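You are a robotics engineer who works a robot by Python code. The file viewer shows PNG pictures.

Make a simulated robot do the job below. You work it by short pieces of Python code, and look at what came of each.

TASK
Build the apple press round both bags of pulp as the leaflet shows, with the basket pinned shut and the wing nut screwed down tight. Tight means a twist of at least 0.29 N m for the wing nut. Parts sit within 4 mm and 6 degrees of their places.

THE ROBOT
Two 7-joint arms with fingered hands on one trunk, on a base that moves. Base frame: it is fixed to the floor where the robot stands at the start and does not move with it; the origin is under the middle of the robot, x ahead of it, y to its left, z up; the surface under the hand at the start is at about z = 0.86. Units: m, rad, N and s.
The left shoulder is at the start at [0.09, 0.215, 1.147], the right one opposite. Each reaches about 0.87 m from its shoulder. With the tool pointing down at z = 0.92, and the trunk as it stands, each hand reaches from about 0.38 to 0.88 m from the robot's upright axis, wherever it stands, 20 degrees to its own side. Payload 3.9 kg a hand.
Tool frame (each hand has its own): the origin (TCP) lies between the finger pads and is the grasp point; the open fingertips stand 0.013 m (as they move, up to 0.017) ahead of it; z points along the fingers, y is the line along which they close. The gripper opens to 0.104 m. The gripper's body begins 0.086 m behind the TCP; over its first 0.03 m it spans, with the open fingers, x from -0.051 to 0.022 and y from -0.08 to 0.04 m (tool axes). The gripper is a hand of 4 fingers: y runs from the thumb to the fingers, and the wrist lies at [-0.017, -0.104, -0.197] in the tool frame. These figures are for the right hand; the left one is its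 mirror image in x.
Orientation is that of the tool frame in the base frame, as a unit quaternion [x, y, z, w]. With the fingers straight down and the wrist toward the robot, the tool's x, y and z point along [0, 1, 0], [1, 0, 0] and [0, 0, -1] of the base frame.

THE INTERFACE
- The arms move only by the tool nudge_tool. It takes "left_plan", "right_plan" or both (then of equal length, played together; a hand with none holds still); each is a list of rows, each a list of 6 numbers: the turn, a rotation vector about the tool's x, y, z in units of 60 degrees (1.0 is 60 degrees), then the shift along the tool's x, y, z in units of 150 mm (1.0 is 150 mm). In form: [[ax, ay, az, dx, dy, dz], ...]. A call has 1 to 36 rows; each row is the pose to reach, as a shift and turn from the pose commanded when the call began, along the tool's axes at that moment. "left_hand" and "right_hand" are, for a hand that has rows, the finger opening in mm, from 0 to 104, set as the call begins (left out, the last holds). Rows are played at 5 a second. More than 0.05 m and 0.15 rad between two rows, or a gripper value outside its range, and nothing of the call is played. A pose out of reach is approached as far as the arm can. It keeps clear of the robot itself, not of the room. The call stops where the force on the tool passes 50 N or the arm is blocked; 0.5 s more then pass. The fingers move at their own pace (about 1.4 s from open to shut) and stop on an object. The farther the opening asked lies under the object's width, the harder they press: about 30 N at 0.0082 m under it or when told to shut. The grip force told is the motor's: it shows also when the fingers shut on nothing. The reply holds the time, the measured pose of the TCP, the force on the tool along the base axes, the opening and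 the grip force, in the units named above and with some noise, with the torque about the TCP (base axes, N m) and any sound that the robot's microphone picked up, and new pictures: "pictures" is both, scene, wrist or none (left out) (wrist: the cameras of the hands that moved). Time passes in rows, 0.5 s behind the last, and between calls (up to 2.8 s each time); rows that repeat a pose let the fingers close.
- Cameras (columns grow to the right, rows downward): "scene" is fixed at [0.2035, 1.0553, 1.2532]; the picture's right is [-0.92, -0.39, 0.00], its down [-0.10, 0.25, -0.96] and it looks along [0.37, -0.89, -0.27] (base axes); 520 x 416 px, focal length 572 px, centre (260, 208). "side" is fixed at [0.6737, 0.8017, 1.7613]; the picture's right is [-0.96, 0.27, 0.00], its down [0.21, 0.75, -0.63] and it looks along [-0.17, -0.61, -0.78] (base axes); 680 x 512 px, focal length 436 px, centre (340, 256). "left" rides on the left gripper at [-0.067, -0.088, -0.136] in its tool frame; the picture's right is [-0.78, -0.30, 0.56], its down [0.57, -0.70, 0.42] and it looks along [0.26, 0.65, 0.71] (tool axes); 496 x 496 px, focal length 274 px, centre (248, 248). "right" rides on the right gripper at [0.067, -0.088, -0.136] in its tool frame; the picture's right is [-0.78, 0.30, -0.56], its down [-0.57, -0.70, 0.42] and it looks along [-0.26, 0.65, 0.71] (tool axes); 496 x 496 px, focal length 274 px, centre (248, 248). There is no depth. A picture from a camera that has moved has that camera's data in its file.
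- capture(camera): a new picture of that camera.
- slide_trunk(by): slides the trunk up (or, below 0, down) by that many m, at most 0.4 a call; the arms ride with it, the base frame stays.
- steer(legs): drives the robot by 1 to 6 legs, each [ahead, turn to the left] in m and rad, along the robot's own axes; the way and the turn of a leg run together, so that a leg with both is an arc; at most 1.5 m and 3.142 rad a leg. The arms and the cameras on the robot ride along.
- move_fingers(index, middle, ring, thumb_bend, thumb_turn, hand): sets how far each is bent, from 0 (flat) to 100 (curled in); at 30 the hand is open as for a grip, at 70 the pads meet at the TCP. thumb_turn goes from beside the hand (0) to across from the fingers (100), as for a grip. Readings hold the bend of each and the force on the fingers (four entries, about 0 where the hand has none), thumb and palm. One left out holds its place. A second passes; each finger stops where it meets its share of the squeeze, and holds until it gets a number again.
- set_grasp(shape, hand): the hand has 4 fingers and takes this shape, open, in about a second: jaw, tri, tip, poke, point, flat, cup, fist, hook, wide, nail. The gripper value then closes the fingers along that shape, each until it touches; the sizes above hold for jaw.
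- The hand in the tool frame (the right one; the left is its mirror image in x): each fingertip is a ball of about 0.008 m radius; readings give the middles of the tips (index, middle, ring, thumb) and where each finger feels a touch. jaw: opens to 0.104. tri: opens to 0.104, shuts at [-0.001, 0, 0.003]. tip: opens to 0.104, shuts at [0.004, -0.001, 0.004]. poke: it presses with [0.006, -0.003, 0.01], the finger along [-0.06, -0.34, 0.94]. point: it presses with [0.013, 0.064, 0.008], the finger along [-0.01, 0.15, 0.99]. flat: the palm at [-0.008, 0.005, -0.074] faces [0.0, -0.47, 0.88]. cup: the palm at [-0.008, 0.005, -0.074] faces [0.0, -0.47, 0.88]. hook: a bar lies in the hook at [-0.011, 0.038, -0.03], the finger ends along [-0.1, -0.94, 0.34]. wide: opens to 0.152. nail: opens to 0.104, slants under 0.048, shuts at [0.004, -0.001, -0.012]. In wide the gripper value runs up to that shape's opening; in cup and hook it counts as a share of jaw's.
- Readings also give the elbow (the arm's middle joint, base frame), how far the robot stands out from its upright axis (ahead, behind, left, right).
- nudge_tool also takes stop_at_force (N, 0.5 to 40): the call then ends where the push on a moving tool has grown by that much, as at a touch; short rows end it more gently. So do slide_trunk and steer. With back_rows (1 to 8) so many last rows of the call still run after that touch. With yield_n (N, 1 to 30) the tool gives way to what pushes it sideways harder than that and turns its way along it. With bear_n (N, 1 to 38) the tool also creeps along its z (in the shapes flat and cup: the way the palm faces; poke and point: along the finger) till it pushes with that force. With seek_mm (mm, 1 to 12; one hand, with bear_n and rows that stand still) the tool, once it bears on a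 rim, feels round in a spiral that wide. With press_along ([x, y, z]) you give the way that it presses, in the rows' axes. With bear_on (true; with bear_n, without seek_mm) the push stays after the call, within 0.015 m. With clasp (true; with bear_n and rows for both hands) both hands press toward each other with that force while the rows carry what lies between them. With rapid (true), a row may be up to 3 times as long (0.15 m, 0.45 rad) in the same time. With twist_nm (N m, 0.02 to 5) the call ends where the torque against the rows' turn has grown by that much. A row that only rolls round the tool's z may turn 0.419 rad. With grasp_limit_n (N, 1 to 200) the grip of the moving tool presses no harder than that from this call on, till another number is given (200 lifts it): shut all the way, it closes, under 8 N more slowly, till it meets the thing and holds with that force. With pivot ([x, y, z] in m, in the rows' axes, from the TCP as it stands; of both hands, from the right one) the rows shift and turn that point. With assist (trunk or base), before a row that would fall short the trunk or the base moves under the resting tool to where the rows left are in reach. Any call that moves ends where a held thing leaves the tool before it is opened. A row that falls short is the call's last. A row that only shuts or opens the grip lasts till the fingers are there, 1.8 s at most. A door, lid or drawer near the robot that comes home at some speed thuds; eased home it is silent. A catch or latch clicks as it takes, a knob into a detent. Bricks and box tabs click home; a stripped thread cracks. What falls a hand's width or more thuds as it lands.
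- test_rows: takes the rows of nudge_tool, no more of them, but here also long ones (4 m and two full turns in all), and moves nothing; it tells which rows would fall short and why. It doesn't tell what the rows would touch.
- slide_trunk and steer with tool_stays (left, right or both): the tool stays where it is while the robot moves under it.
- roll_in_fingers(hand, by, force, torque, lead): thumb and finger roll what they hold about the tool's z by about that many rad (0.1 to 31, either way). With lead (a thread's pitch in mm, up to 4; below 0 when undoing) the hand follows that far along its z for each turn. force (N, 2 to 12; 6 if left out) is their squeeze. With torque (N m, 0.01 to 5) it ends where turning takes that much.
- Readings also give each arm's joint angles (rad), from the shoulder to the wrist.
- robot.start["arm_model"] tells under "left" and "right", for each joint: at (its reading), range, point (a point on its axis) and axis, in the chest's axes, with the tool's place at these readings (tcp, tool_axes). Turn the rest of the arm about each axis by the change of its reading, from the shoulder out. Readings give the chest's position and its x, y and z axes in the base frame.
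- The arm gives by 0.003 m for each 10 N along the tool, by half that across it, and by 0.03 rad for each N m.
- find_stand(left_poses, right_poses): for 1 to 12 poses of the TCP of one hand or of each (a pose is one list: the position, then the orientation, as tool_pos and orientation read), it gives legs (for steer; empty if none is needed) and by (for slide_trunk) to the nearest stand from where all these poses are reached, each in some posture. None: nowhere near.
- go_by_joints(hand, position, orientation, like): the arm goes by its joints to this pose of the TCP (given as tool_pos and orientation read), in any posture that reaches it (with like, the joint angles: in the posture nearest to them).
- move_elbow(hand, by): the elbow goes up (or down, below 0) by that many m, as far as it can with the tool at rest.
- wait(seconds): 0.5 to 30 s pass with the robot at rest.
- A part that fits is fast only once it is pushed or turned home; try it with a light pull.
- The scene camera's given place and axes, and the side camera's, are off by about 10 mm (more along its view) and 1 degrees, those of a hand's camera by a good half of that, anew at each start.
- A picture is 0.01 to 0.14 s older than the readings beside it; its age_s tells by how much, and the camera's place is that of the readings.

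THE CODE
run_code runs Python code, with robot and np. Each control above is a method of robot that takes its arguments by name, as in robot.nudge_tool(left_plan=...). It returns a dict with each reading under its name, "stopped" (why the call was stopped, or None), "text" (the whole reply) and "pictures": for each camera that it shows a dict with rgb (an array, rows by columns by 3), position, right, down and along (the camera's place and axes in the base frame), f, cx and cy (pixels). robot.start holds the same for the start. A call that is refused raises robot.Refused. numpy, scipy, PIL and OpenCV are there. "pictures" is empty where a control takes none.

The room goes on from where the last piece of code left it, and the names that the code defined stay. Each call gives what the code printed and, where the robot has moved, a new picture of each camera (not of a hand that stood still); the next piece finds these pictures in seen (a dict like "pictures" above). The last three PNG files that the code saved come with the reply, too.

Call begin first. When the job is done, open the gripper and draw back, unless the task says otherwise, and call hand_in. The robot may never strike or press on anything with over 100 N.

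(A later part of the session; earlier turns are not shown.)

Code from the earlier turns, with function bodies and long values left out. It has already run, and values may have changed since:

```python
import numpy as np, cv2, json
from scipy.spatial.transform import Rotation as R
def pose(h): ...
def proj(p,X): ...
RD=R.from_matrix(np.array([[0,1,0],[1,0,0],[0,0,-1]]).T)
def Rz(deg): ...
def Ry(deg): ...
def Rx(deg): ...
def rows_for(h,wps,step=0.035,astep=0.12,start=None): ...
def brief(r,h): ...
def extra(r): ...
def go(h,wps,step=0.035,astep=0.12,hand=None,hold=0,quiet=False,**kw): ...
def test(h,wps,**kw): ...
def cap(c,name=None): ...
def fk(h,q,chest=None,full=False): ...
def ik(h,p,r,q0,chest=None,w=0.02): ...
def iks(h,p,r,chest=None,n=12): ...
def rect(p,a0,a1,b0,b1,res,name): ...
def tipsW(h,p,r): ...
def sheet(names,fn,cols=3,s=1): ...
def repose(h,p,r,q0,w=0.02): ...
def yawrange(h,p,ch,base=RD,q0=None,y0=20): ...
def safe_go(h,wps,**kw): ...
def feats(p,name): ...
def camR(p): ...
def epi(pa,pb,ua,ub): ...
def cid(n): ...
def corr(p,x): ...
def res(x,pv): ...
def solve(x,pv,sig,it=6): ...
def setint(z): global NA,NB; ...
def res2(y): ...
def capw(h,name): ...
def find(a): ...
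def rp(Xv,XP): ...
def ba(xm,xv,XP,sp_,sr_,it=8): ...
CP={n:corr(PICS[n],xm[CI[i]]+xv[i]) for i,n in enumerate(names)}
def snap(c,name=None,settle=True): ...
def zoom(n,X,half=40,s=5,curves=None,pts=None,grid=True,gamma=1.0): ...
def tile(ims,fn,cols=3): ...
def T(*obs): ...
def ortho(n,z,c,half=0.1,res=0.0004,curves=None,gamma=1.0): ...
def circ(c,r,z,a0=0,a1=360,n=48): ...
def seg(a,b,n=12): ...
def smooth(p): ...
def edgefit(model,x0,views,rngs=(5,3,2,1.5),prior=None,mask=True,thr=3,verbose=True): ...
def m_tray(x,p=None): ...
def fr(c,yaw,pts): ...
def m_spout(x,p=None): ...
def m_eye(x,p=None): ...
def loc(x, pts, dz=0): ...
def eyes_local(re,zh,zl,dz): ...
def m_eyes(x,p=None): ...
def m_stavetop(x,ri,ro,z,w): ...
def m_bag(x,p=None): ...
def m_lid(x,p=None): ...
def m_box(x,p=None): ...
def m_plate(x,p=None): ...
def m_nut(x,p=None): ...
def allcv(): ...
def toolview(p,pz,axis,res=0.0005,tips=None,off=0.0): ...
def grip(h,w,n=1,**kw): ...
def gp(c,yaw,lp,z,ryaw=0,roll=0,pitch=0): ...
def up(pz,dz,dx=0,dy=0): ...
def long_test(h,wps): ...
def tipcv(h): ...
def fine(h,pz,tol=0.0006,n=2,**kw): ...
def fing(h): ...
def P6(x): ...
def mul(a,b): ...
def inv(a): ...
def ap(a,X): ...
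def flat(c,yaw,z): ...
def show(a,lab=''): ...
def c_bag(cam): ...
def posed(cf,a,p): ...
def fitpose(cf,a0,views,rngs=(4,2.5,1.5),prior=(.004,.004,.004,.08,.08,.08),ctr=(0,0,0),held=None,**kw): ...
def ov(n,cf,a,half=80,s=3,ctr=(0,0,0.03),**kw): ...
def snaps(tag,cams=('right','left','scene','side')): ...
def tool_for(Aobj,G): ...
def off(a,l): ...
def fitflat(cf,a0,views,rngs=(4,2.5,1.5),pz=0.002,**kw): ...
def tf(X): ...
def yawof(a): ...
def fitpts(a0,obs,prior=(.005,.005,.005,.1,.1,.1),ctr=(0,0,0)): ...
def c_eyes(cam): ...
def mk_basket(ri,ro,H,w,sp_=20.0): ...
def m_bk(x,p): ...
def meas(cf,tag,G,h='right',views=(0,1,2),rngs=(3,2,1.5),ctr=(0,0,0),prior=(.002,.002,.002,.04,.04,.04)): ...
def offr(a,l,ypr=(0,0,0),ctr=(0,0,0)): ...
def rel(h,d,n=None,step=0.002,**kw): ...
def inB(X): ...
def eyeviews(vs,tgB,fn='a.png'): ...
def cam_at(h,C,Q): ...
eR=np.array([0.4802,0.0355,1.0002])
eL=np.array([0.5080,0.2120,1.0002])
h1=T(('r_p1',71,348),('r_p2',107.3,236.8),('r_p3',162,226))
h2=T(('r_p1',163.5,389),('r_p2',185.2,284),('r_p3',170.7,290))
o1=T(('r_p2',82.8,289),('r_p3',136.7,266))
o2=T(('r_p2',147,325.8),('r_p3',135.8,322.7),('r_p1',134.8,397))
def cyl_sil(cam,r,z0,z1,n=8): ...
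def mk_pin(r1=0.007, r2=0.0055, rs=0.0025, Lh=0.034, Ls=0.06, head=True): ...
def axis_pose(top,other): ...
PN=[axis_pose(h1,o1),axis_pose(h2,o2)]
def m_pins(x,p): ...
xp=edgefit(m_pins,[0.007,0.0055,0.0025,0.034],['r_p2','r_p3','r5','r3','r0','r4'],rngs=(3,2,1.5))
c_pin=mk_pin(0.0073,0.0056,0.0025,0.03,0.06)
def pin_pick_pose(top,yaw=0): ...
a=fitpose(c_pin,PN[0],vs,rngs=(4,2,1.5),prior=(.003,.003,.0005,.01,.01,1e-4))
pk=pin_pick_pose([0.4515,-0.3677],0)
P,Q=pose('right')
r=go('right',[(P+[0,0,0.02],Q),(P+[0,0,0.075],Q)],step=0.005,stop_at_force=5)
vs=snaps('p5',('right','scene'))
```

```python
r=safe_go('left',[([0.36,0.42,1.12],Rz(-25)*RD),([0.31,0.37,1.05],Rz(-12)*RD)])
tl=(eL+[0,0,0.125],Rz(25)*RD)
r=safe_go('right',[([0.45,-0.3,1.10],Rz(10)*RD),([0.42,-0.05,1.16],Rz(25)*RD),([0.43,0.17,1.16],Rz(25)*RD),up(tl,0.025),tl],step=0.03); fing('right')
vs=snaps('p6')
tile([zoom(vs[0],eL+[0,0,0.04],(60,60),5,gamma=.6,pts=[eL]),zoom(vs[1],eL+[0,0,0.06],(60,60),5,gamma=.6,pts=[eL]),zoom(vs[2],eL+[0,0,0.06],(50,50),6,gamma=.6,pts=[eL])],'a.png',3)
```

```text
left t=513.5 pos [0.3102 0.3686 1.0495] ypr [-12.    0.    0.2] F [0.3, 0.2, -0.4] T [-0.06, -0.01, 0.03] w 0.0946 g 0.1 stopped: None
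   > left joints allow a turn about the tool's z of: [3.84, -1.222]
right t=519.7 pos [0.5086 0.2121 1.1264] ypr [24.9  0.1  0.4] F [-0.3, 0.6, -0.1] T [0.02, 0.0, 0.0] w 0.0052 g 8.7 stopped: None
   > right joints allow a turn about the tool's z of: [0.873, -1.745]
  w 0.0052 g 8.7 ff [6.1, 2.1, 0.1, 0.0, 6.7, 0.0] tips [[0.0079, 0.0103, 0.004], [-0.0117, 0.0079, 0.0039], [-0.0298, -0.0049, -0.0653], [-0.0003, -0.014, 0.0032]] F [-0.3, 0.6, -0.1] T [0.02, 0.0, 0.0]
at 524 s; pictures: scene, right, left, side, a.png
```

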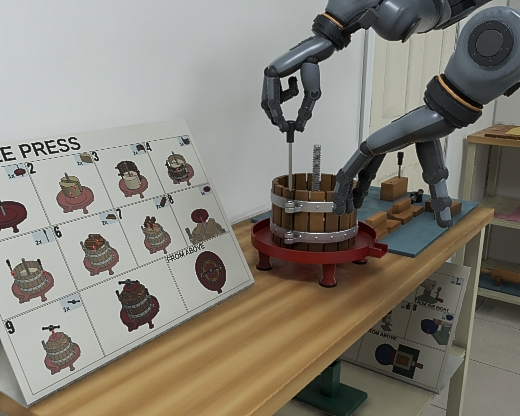

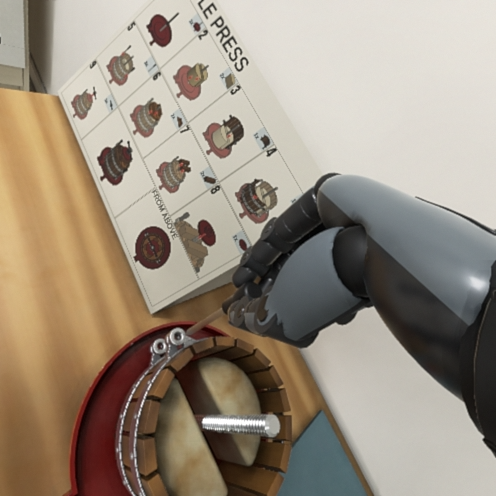

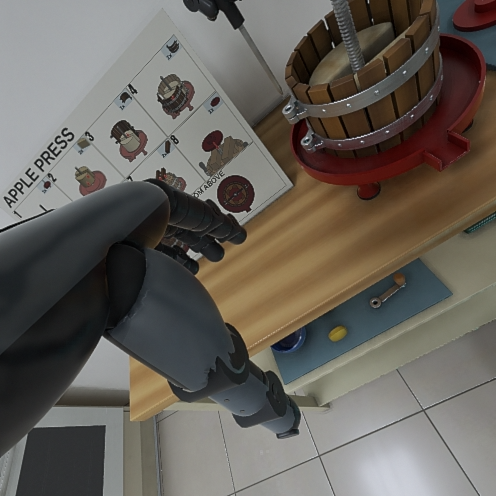

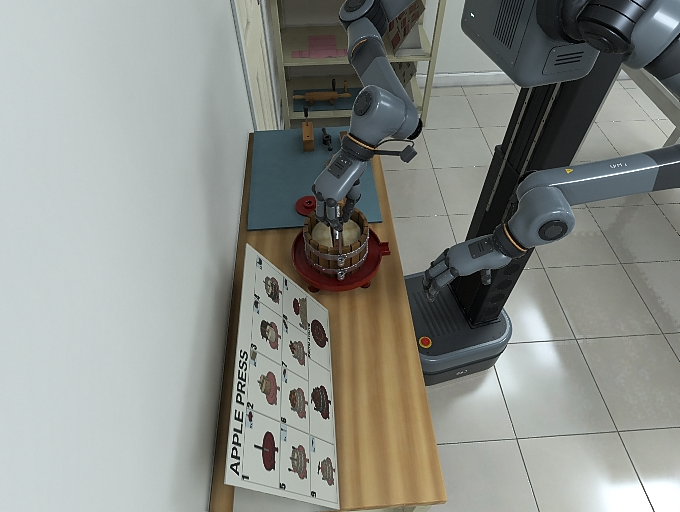

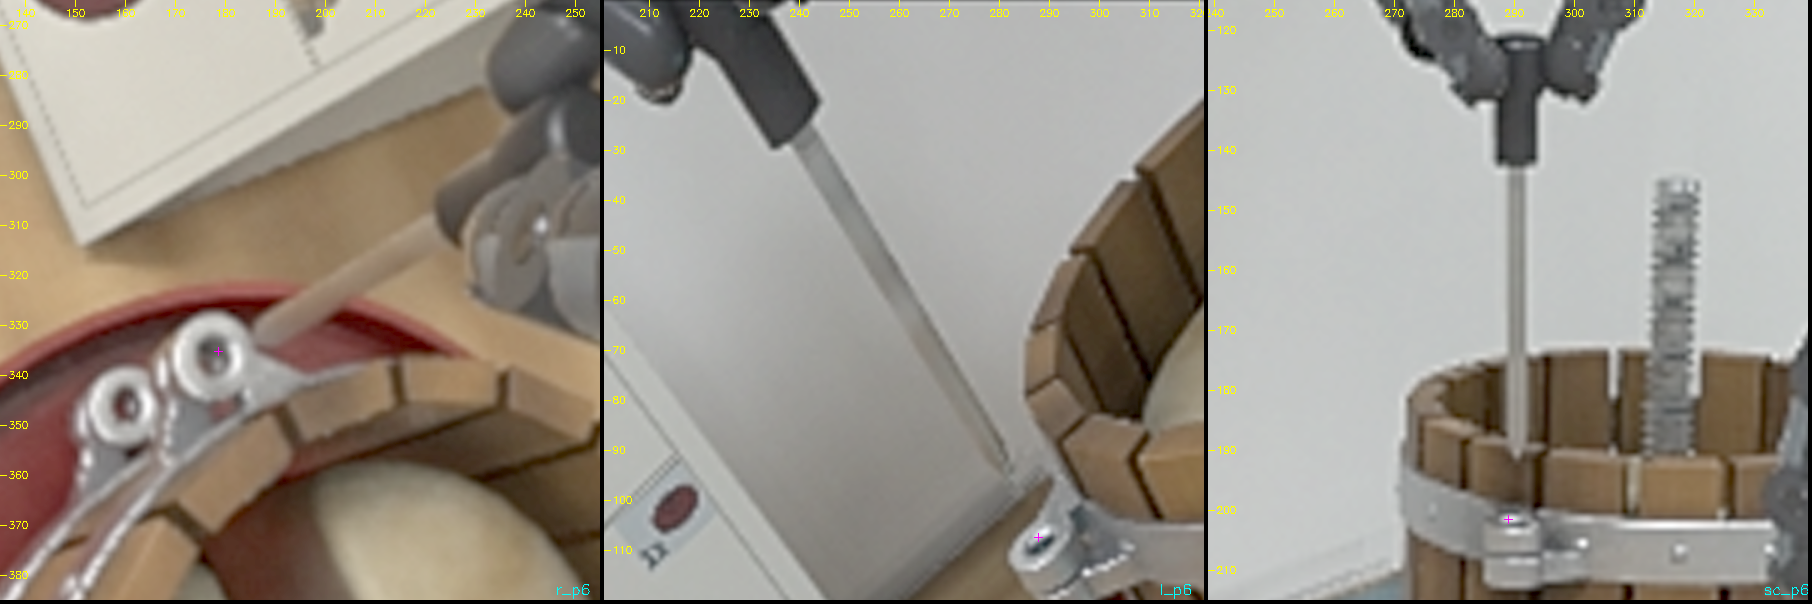

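```python
def shifted(n,X,uv):
    p=dict(CP[n]); d=np.array(uv)-proj(p,X)[0]; p['cx']+=d[0]; p['cy']+=d[1]; CP[n+'s']=p; print(n,'shift',d); return n+'s'
def ringcenter(n,X,r=0.0082):
    p=CP[n]; e1,e2=np.array(p['right']),np.array(p['down'])
    x=edgefit(lambda x,p:[circ((X+x[0]*e1+x[1]*e2)[:2],r,(X+x[0]*e1+x[1]*e2)[2]-0.0005,n=28)],[0,0],[n],rngs=(2.5,1.5),prior=[.002,.002],mask=False,verbose=False)
    return proj(p,X+x[0]*e1+x[1]*e2)[0]
print([ringcenter(n,eL) for n in vs[:3]])
ns=[shifted(vs[0],eL,(177.6,336.2)),shifted(vs[1],eL,(287.8,107.8)),shifted(vs[2],eL,(289.6,201.3))]
tip=T((ns[0],185.8,334),(ns[1],281.8,94.8),(ns[2],290.5,191.8)); nb=T((ns[0],227.5,307.5),(ns[1],239.2,25),(ns[2],290.3,142.3))
a=axis_pose(nb+(nb-tip)/np.linalg.norm(nb-tip)*0.03,tip); print('len',np.linalg.norm(nb-tip))
c_pin=mk_pin(0.0073,0.0056,0.0025,0.03,0.1,head=False)
a=fitpose(c_pin,a,ns,rngs=(2,1.5),prior=(.001,.001,.0005,.02,.02,1e-4),mask=False); show(a)
LP=0.03+np.linalg.norm(nb-tip)
print('tip-eye',ap(a,np.array([0,0,-LP]))-eL,'top in tool',ap(inv(pose('right')),a[0]))
tile([zoom(n,eL+[0,0,0.05],(60,60),5,gamma=.6,pts=[eL,ap(a,np.array([0,0,-LP]))],curves=[c for c in posed(c_pin,a,CP[n]) if c is not None]) for n in ns],'a.png',3)
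```

```text
[array([177.7346, 335.9007]), array([288.0493, 107.8275]), array([289.0654, 201.5232])]
r_p6 shift [-1.0001  0.9916]
l_p6 shift [-0.1709  0.2867]
sc_p6 shift [ 0.5618 -0.2072]
[0.5083 0.2101 1.0164] [(-0.4, 0.1), (0.6, 0.3), (-0.4, -0.4)]
[0.5095 0.2125 1.097 ] [(-0.3, 0.1), (0.0, -0.2), (-0.1, -0.0)]
len 0.08060447970695853
fit [ 0.0001 -0.0004  0.0001  0.0102  0.0111 -0.    ] n 137 med 0.21
 [0.51   0.2129 1.1271] ypr [-0.   1.5 -1.1]
tip-eye [-0.0008 -0.0012  0.0164] top in tool [ 0.0002 -0.0005 -0.0021]
at 524 s; pictures: a.png
```

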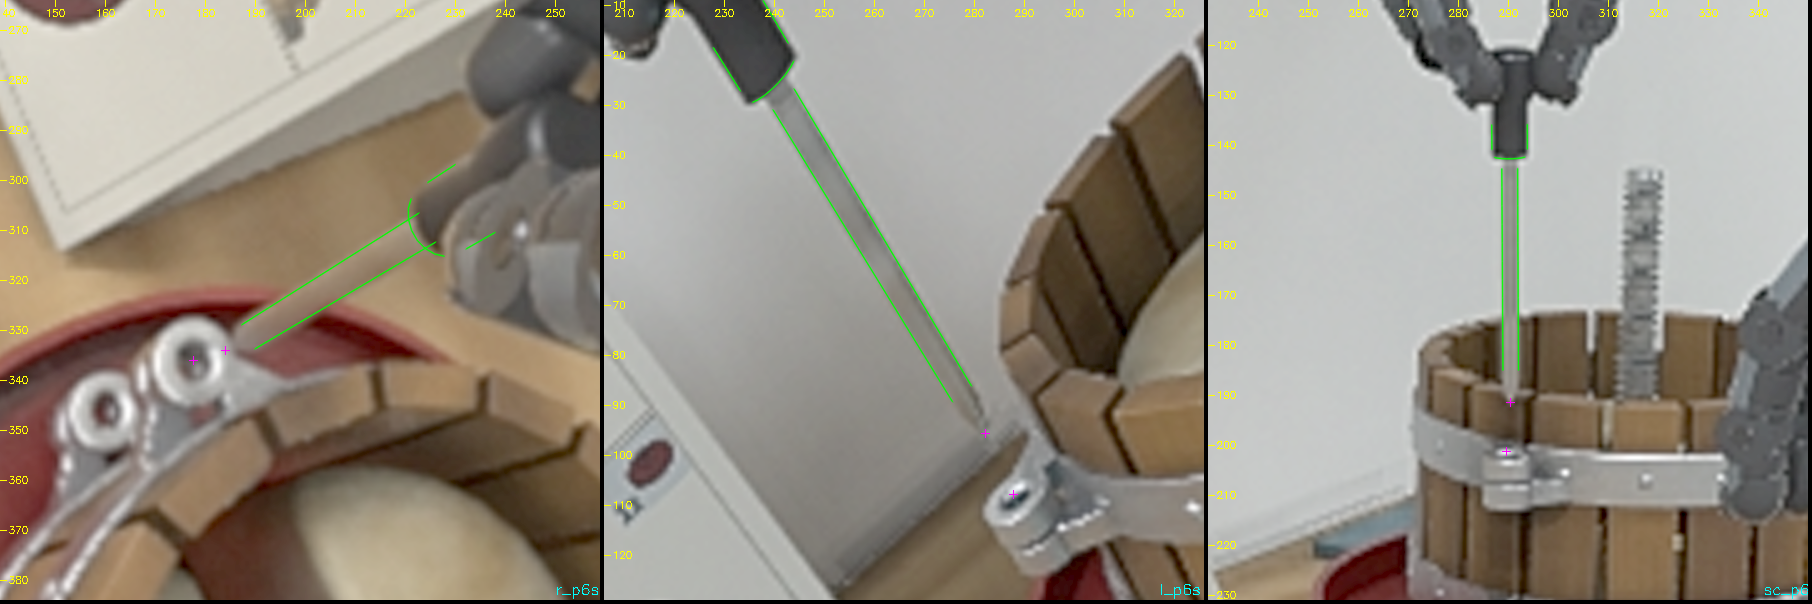

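```python
G=mul(inv(pose('right')),a)
def pin_at(e,tipz): return (np.array([e[0],e[1],e[2]+tipz+LP]),Rz(0))
r=go('right',[tool_for(pin_at(eL,0.008),G)],step=0.004); show(mul(pose('right'),G))
r=go('right',[tool_for(pin_at(eL,-0.022),G)],step=0.002,stop_at_force=2.5); show(mul(pose('right'),G))
if not r['stopped']:
    r=go('right',[tool_for(pin_at(eL,-0.083),G)],step=0.002,stop_at_force=2.5); show(mul(pose('right'),G))
fing('right')
vs=snaps('p7')
tile([zoom(vs[0],eL+[0,0,0.0],(60,60),5,gamma=.6,pts=[eL]),zoom(vs[1],eL+[0,0,-0.02],(60,60),5,gamma=.6,pts=[eL]),zoom(vs[2],eL+[0,0,-0.02],(50,50),6,gamma=.6,pts=[eL])],'a.png',3)
```

```text
right t=526.8 pos [0.5086 0.2102 1.1157] ypr [24.9 -1.4  0.1] F [-0.1, 0.3, 0.4] T [0.01, 0.01, -0.02] w 0.0052 g 9.1 stopped: None
   > right joints allow a turn about the tool's z of: [0.873, -1.92]
 [0.5081 0.2101 1.1178] ypr [-0.  -0.  -0.7]
right t=529.2 pos [0.5095 0.2125 1.1074] ypr [24.9 -1.8  0.4] F [-0.9, 0.1, 0.2] T [0.05, 0.0, 0.01] w 0.0046 g 8.8 stopped: stopped in row 7 (right hand): the force on the tool changed by as much as was asked; the commanded pose now lies on the row's line, as far along as the tool got
   > right joints allow a turn about the tool's z of: [0.873, -1.92]
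   > stopped in row 7 (right hand): the force on the tool changed by as much as was asked; the commanded pose now lies on the row's line, as far along as the tool got
 [0.509  0.2124 1.1095] ypr [-0.  -0.2 -0.2]
  w 0.0046 g 8.8 ff [6.9, 1.9, 0.1, 0.1, 7.3, 0.0] tips [[0.0079, 0.0103, 0.004], [-0.011, 0.0082, 0.0035], [-0.0298, -0.0049, -0.0653], [-0.0003, -0.014, 0.0032]] F [-0.9, 0.1, 0.2] T [0.05, 0.0, 0.01]
at 533 s; pictures: scene, right, side, a.png
```

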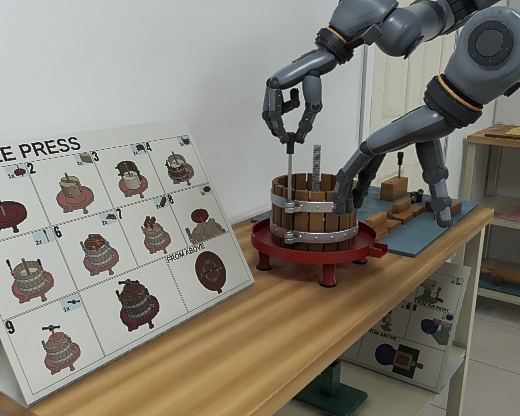

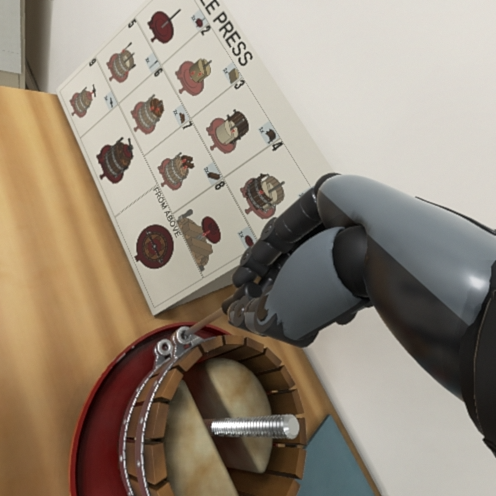

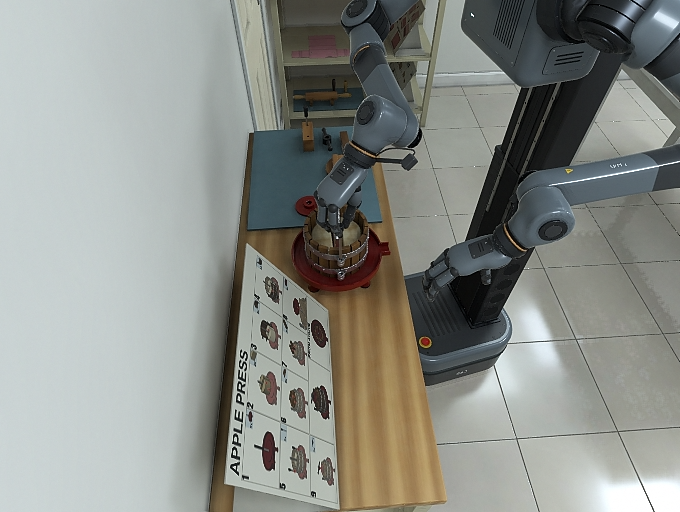

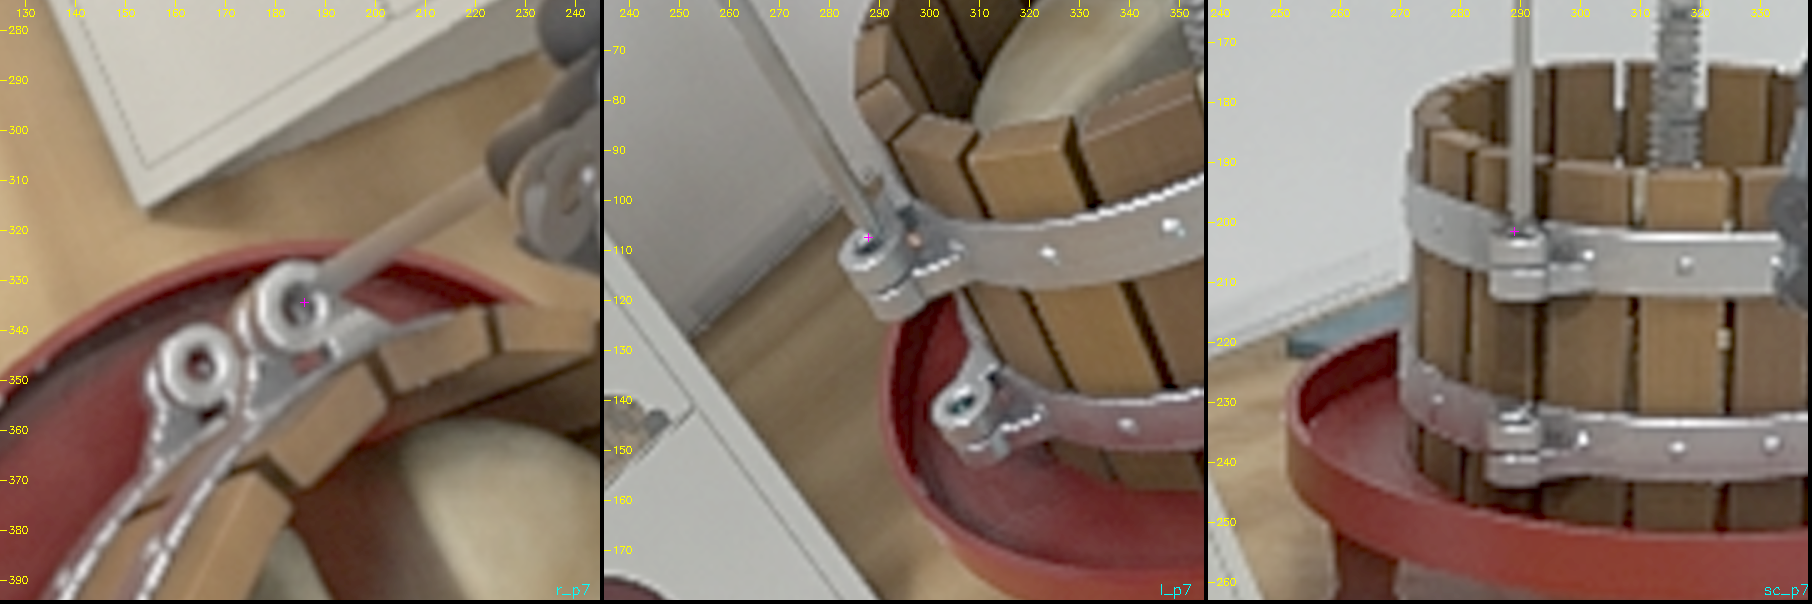

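```python
r=rel('right',[0,0,0.003],n=2,quiet=True)
def pinmeas(tag,e,G,cams=('right','left','scene'),fn='a.png',zc=0.02,Ls=0.1):
    vs=snaps(tag,cams)
    ns=[shifted(n,e,ringcenter(n,e)+(np.array([0.4,-0.2]) if n[:2]=='sc' else 0)) for n in vs]
    cf=mk_pin(0.0073,0.0056,0.0025,0.03,Ls,head=False)
    a=fitpose(cf,mul(pose('right'),G),ns,rngs=(3,2,1.5),prior=(.0015,.0015,.001,.02,.02,1e-4),mask=False)
    tip=ap(a,np.array([0,0,-LP])); show(a); print('tip-eye',tip-e)
    tile([zoom(n,e+[0,0,zc],(40,40),7,gamma=.6,pts=[e,tip],curves=[c for c in posed(cf,a,CP[n]) if c is not None]) for n in ns],fn,3)
    return a,tip-e
a,d=pinmeas('p8',eL,G)
```

```text
r_p8 shift [-0.0415 -0.429 ]
l_p8 shift [0.2241 0.1739]
sc_p8 shift [ 0.2963 -0.3877]
fit [ 0.002   0.001  -0.0004  0.0035  0.0213 -0.    ] n 136 med 0.25
 [0.5087 0.2128 1.1122] ypr [-0.  1. -0.]
tip-eye [-0.0013  0.0008  0.0014]
at 540 s; pictures: scene, right, side, a.png
```

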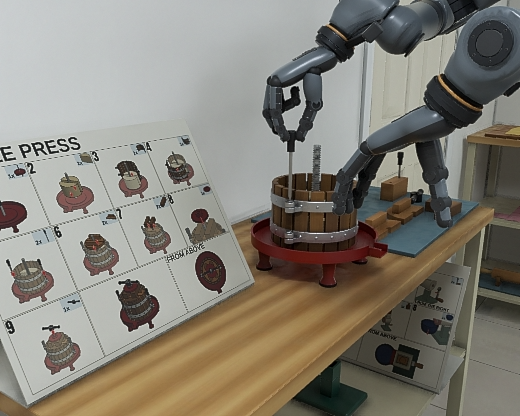

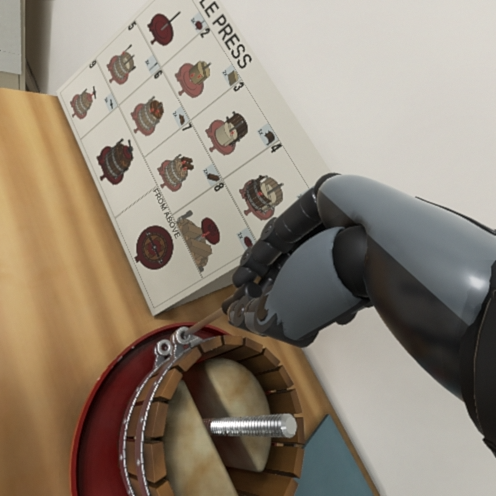

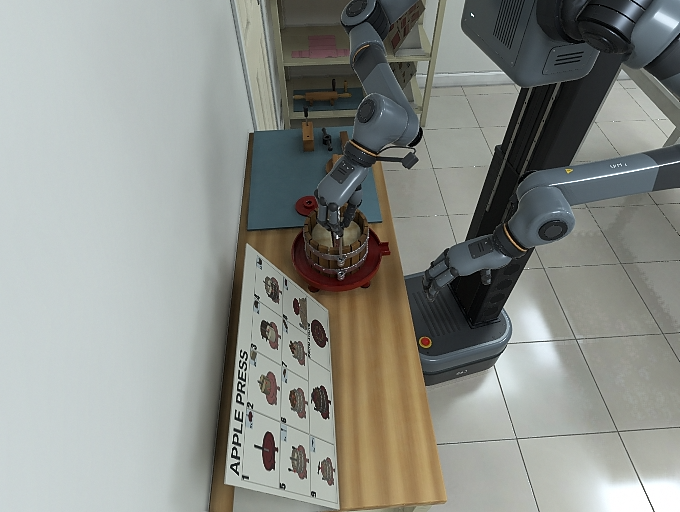

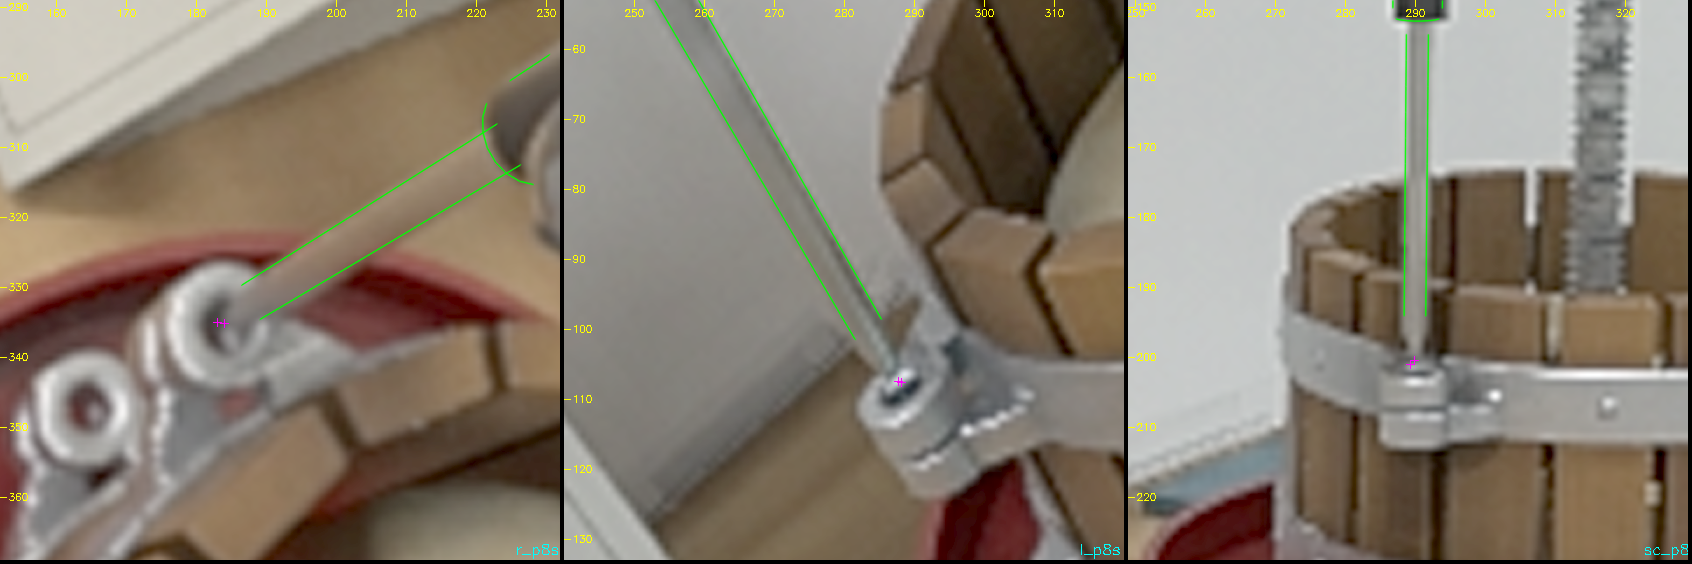

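```python
G=mul(inv(pose('right')),a)
r=rel('right',[0.001,-0.0004,0.0],n=2,quiet=True)
r=rel('right',[0,0,-0.024],step=0.001,stop_at_force=3.5); fing('right')
a,d=pinmeas('p9',eL,G,Ls=0.08)
```

```text
right t=547.8 pos [0.5099 0.212  1.0866] ypr [25.  -1.8  0.6] F [-0.1, -0.4, 0.2] T [0.05, 0.03, -0.02] w 0.0056 g 8.7 stopped: None
   > right joints allow a turn about the tool's z of: [0.873, -1.745]
  w 0.0056 g 8.7 ff [6.9, 1.7, 0.1, 0.0, 7.2, 0.0] tips [[0.0079, 0.0103, 0.004], [-0.0108, 0.0085, 0.0043], [-0.0298, -0.0049, -0.0653], [-0.0003, -0.014, 0.0032]] F [-0.1, -0.4, 0.2] T [0.05, 0.03, -0.02]
r_p9 shift [0.2639 0.4028]
l_p9 shift [ 0.2222 -0.0107]
sc_p9 shift [ 1.1302 -0.6967]
fit [ 0.0003 -0.0008 -0.0007  0.0021  0.0054 -0.    ] n 138 med 0.2
 [0.5117 0.2119 1.0877] ypr [-0.2  1.5  0.1]
tip-eye [ 0.0007  0.     -0.0231]
at 551 s; pictures: scene, right, side, a.png
```

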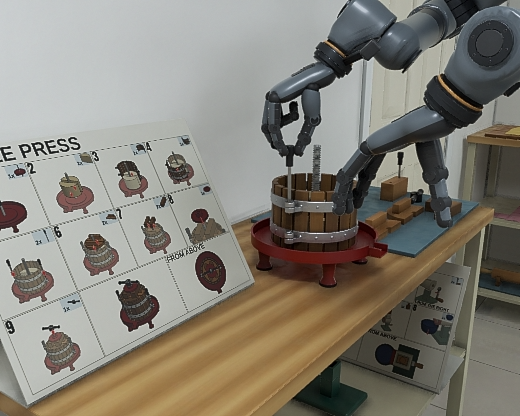

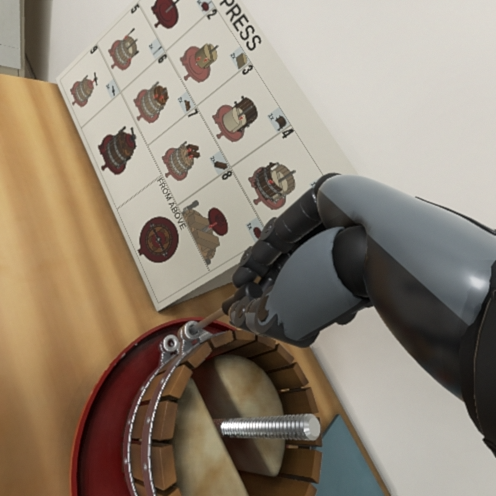

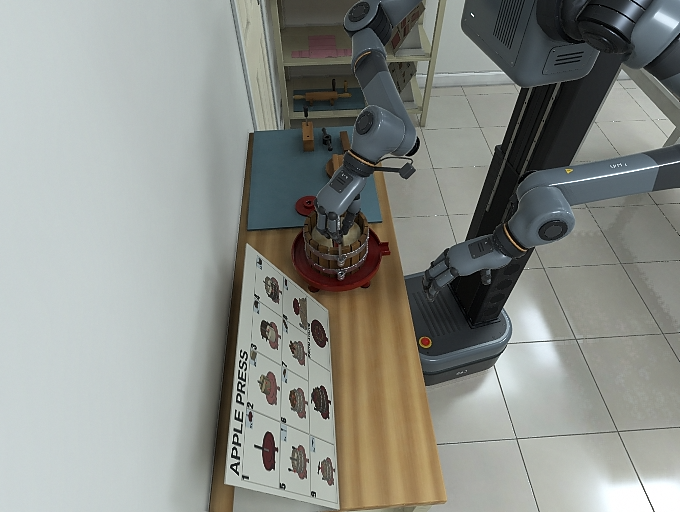

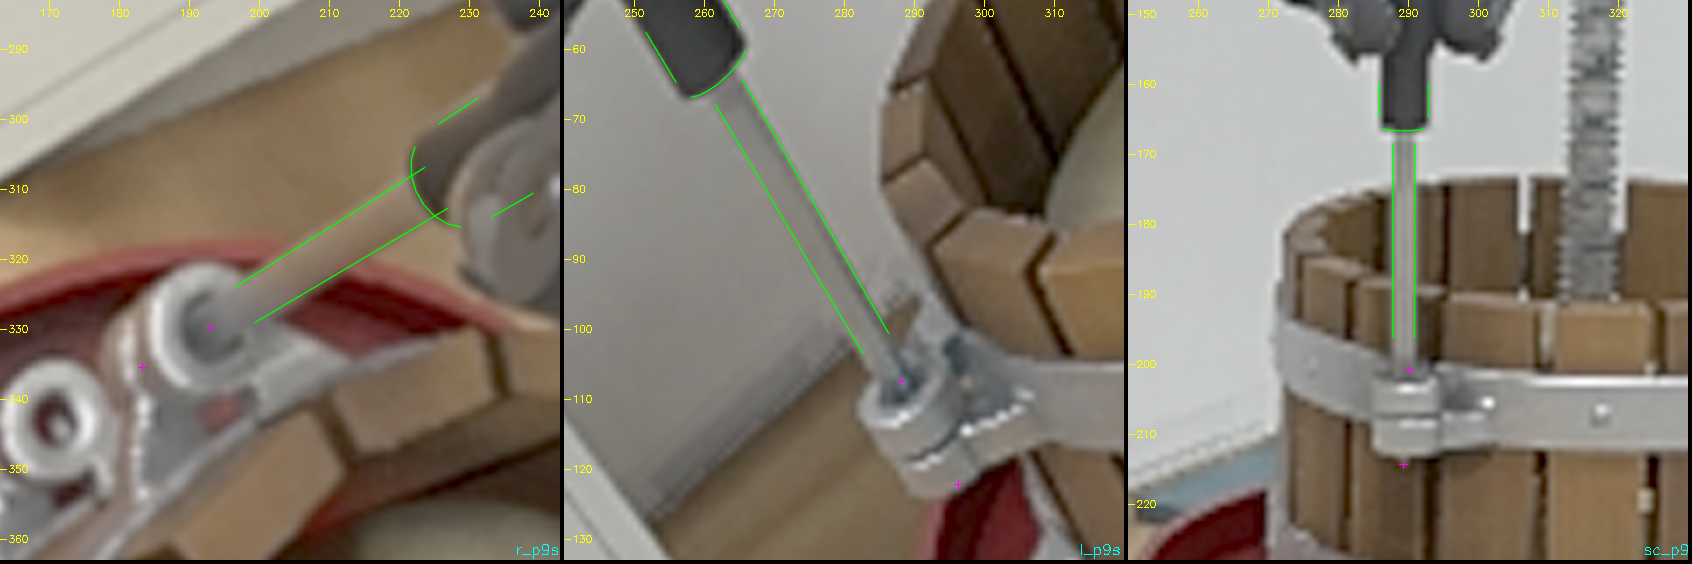

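```python
def rot_about(h,pt,rv,d=(0,0,0),**kw):
    P,Q=pose(h); r_=R.from_rotvec(rv); pt=np.array(pt)
    return go(h,[(pt+r_.apply(P-pt)+np.array(d),r_*Q)],**kw)
r=rot_about('right',eL+d,np.radians([0,-1.2,0]),(-0.0003,0,0),step=0.001,quiet=True)
r=rel('right',[0,0,-0.025],step=0.002,stop_at_force=3.5)
if not r['stopped']: r=rel('right',[0,0,-0.034],step=0.001,stop_at_force=3.5)
fing('right')
vs=snaps('p10',('right','left','scene'))
tile([zoom(vs[0],eL+[0,0,-0.01],(60,60),5,gamma=.6,pts=[eL]),zoom(vs[1],eL+[0,0,-0.02],(60,60),5,gamma=.6,pts=[eL]),zoom(vs[2],eL+[0,0,-0.02],(50,50),6,gamma=.6,pts=[eL])],'a.png',3)
```

```text
right t=557.5 pos [0.5058 0.2127 1.0621] ypr [25.  -2.8 -0.1] F [0.2, -0.4, -0.6] T [0.01, 0.0, 0.01] w 0.007 g 8.3 stopped: None
   > right joints allow a turn about the tool's z of: [0.698, -0.873]
right t=565.3 pos [0.5062 0.2114 1.0274] ypr [25.  -2.8 -0.1] F [0.0, -0.7, 0.6] T [-0.02, 0.0, -0.05] w 0.0056 g 9.3 stopped: None
   > right joints allow a turn about the tool's z of: [0.698, -0.873]
  w 0.0056 g 9.3 ff [6.9, 2.2, 0.1, 0.0, 7.4, 0.0] tips [[0.0079, 0.0103, 0.004], [-0.0108, 0.0085, 0.0043], [-0.0298, -0.0049, -0.0653], [-0.0003, -0.014, 0.0032]] F [0.0, -0.7, 0.6] T [-0.02, 0.0, -0.05]
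at 569 s; pictures: scene, right, side, a.png
```

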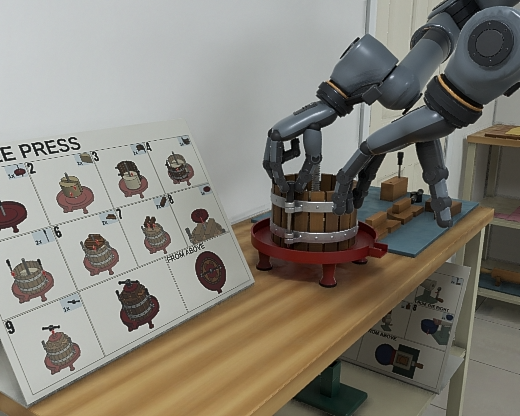

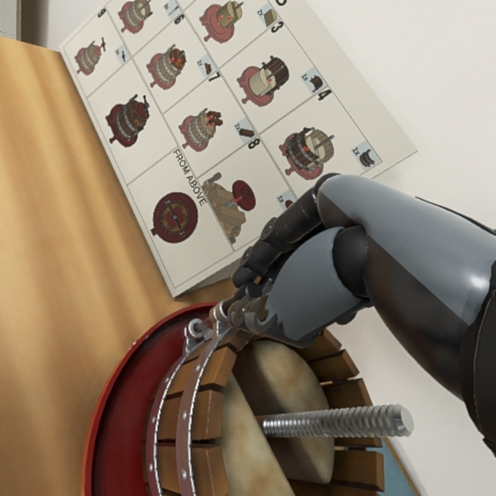

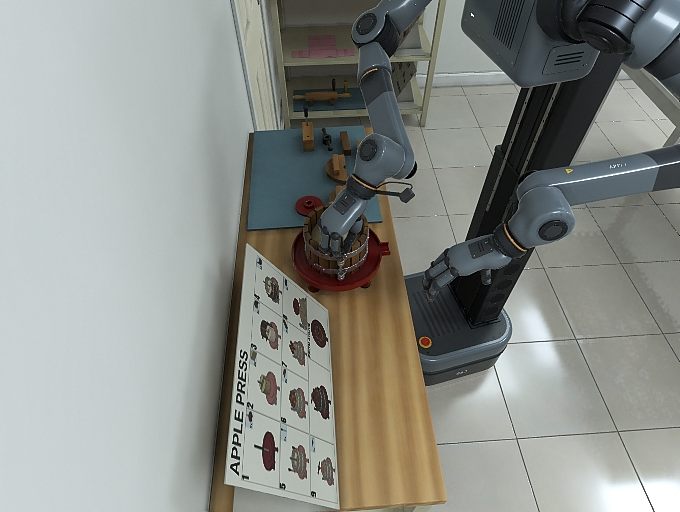

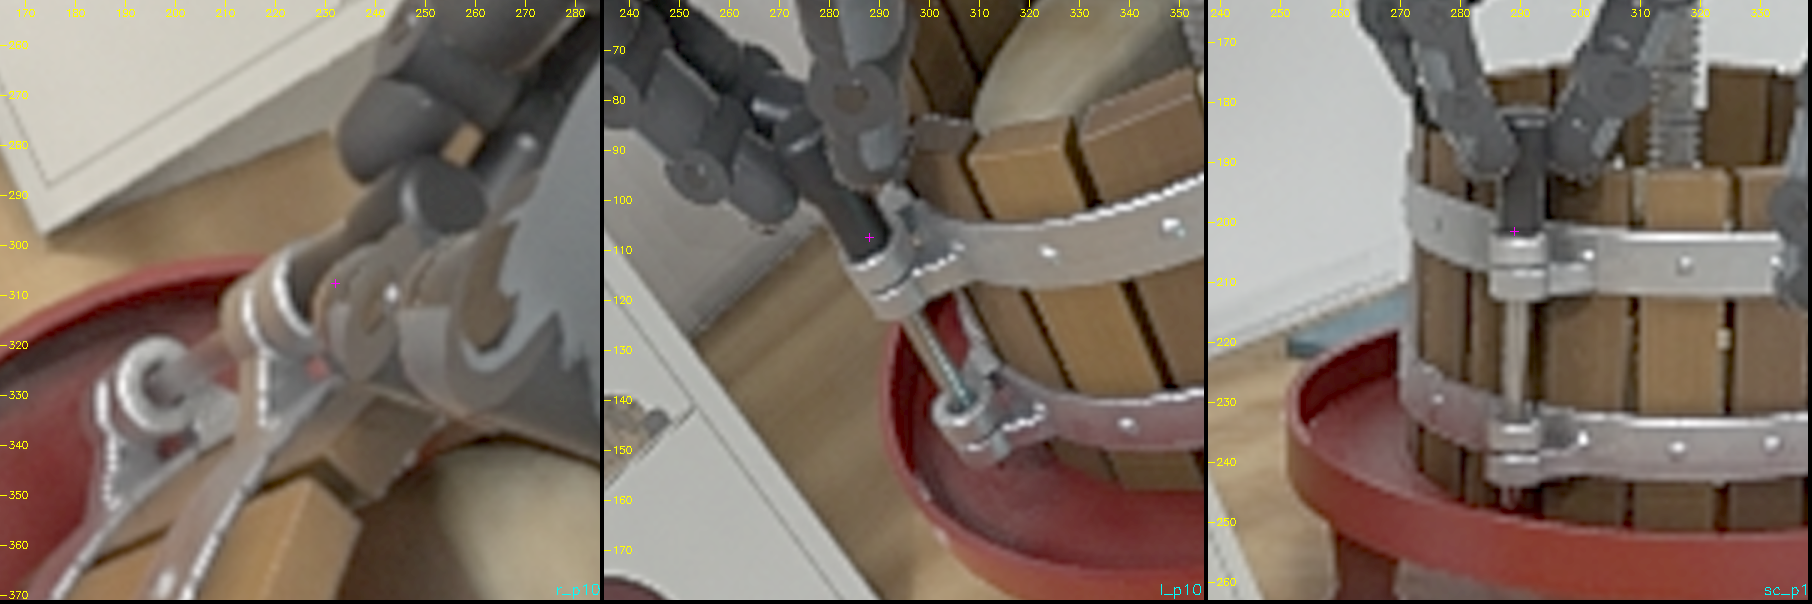

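```python
r=grip('right',22,n=4); fing('right')
r=rel('right',[0,0,0.04],step=0.006,quiet=True)
P,Q=pose('right')
pk=pin_pick_pose([0.4418,-0.4285],0)
r=safe_go('right',[(P+[0,0,0.07],Q),([0.43,0.0,1.14],Rz(20)*RD),([0.44,-0.35,1.06],Rz(0)*RD),up(pk,0.04),up(pk,0.025)],hand=34)
vs=snaps('p11',('right',))
a=fitpose(mk_pin(0.0073,0.0056,0.0025,0.03,0.06),PN[1],vs,rngs=(4,2,1.5),prior=(.003,.003,.0002,.002,.002,1e-4)); show(a)
tile([zoom(vs[0],a[0],(70,70),5,gamma=.6,pts=[a[0]])],'a.png',1)
```

```text
w 0.0246 g 0.0 ff [0.0, 0.0, 0.1, 0.1, 2.4, 0.1] tips [[0.0073, 0.0187, 0.0048], [-0.0103, 0.0194, 0.0036], [-0.0303, -0.0073, -0.0544], [-0.0003, -0.0224, 0.0035]] F [0.1, 1.7, 1.6] T [0.02, 0.02, -0.02]
right t=581.1 pos [ 0.441  -0.4285  0.9985] ypr [0.  0.6 0.4] F [0.1, 0.0, -0.5] T [0.01, -0.01, 0.0] w 0.0325 g 0.0 stopped: None
   > right joints allow a turn about the tool's z of: [2.618, -6.283]
fit [ 0.001  -0.0005  0.      0.0211  0.0002  0.    ] n 58 med 0.07
 [ 0.4428 -0.4296  0.9805] ypr [0.  2.9 1. ]
at 583 s; pictures: scene, right, side, a.png
```

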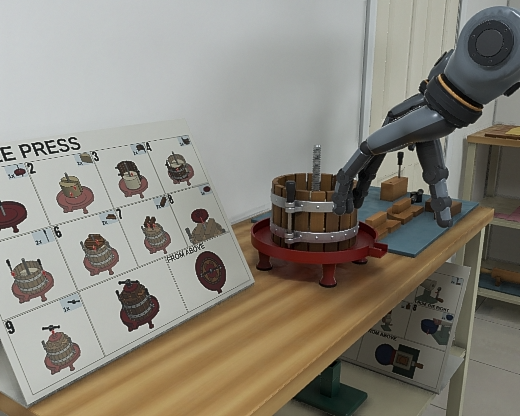

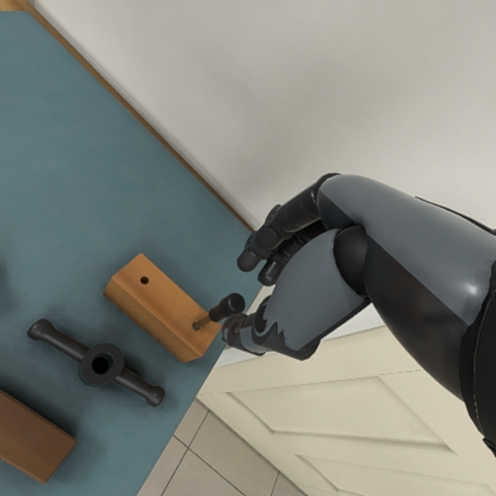

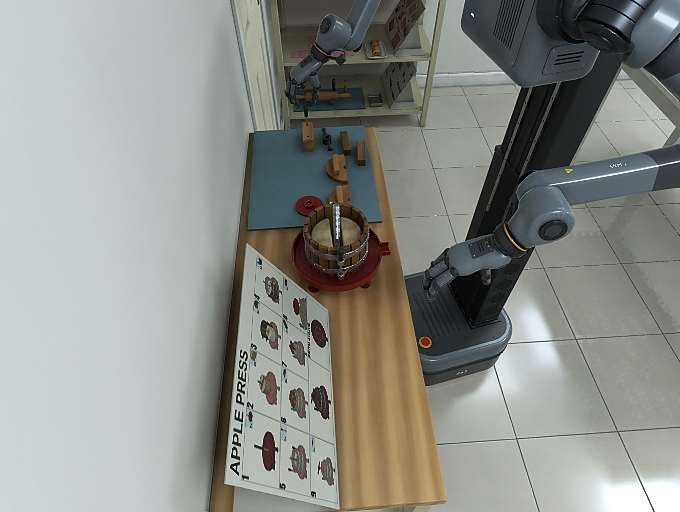

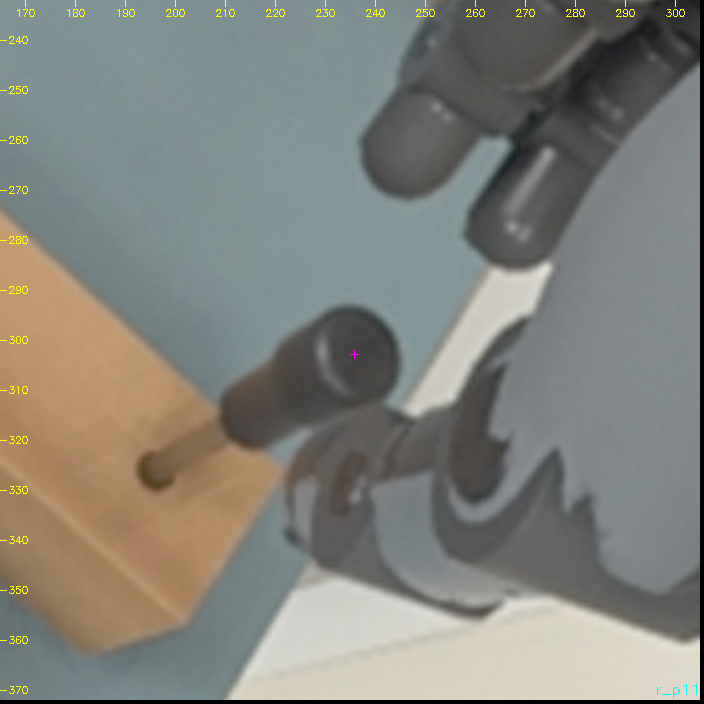

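```python
pk=pin_pick_pose([0.4422,-0.4287],0)
r=go('right',[pk],step=0.005,stop_at_force=3); print(pose('right')[0]-pk[0])
r=grip('right',0,n=8,grasp_limit_n=9); fing('right'); print(r.get('right_touch'))
P,Q=pose('right')
r=go('right',[(P+[0,0,0.02],Q),(P+[0,0,0.075],Q)],step=0.005,stop_at_force=5); fing('right')
r=safe_go('left',[([0.28,0.22,1.02],Rz(-22)*RD)])
tl=(eR+[0,0,0.128],Rz(-18)*RD)
r=safe_go('right',[([0.46,-0.3,1.11],Rz(-5)*RD),up(tl,0.02,0,-0.04),tl],step=0.03); fing('right')
vs=snaps('p12')
tile([zoom(vs[0],eR+[0,0,0.04],(60,60),5,gamma=.6,pts=[eR]),zoom(vs[1],eR+[0,0,0.03],(60,60),5,gamma=.6,pts=[eR]),zoom(vs[2],eR+[0,0,0.06],(50,50),6,gamma=.6,pts=[eR])],'a.png',3)
```

```text
right t=586.6 pos [ 0.4429 -0.4297  0.9769] ypr [ 0.  -0.4 -0.2] F [-0.2, -0.4, 0.3] T [0.01, 0.02, 0.0] w 0.0325 g 0.0 stopped: None
   > right joints allow a turn about the tool's z of: [2.618, -6.283]
[ 0.0007 -0.001   0.0009]
  w 0.0091 g 6.2 ff [3.3, 2.4, 0.1, 0.0, 5.2, 0.0] tips [[0.0085, 0.0102, 0.0043], [-0.011, 0.0084, 0.0025], [-0.0304, -0.0051, -0.0625], [-0.0009, -0.0142, 0.0018]] F [0.1, -0.4, -0.2] T [-0.03, -0.02, 0.0]
[[0.0037, 0.0063, 0.0037], [-0.0065, 0.0051, 0.0033], None, [-0.0009, -0.0088, 0.0023]]
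right t=594.2 pos [ 0.4435 -0.43    1.052 ] ypr [ 0.  -0.4 -0.2] F [0.1, -0.1, -0.3] T [-0.04, 0.02, 0.04] w 0.0091 g 6.1 stopped: None
   > right joints allow a turn about the tool's z of: [2.443, -6.283]
  w 0.0091 g 6.1 ff [3.8, 2.2, 0.0, 0.1, 5.3, 0.0] tips [[0.0085, 0.0102, 0.0043], [-0.011, 0.0084, 0.0025], [-0.031, -0.0041, -0.0649], [0.0001, -0.014, 0.003]] F [0.1, -0.1, -0.3] T [-0.04, 0.02, 0.04]
left t=596.6 pos [0.2808 0.2197 1.0201] ypr [-21.9  -0.    0.3] F [-0.7, -0.4, -0.1] T [0.01, -0.01, -0.05] w 0.0946 g 0.0 stopped: None
   > left joints allow a turn about the tool's z of: [4.887, -0.698]
right t=601.5 pos [0.4798 0.0364 1.1279] ypr [-17.8   0.    0.2] F [-0.8, 0.1, -1.1] T [0.03, -0.03, -0.03] w 0.0091 g 6.3 stopped: None
   > right joints allow a turn about the tool's z of: [0.349, -4.712]
  w 0.0091 g 6.3 ff [4.3, 2.6, 0.1, 0.0, 5.3, 0.1] tips [[0.0074, 0.01, 0.0031], [-0.011, 0.0084, 0.0025], [-0.031, -0.0041, -0.0649], [-0.0014, -0.0148, 0.0018]] F [-0.8, 0.1, -1.1] T [0.03, -0.03, -0.03]
at 606 s; pictures: scene, right, left, side, a.png
```

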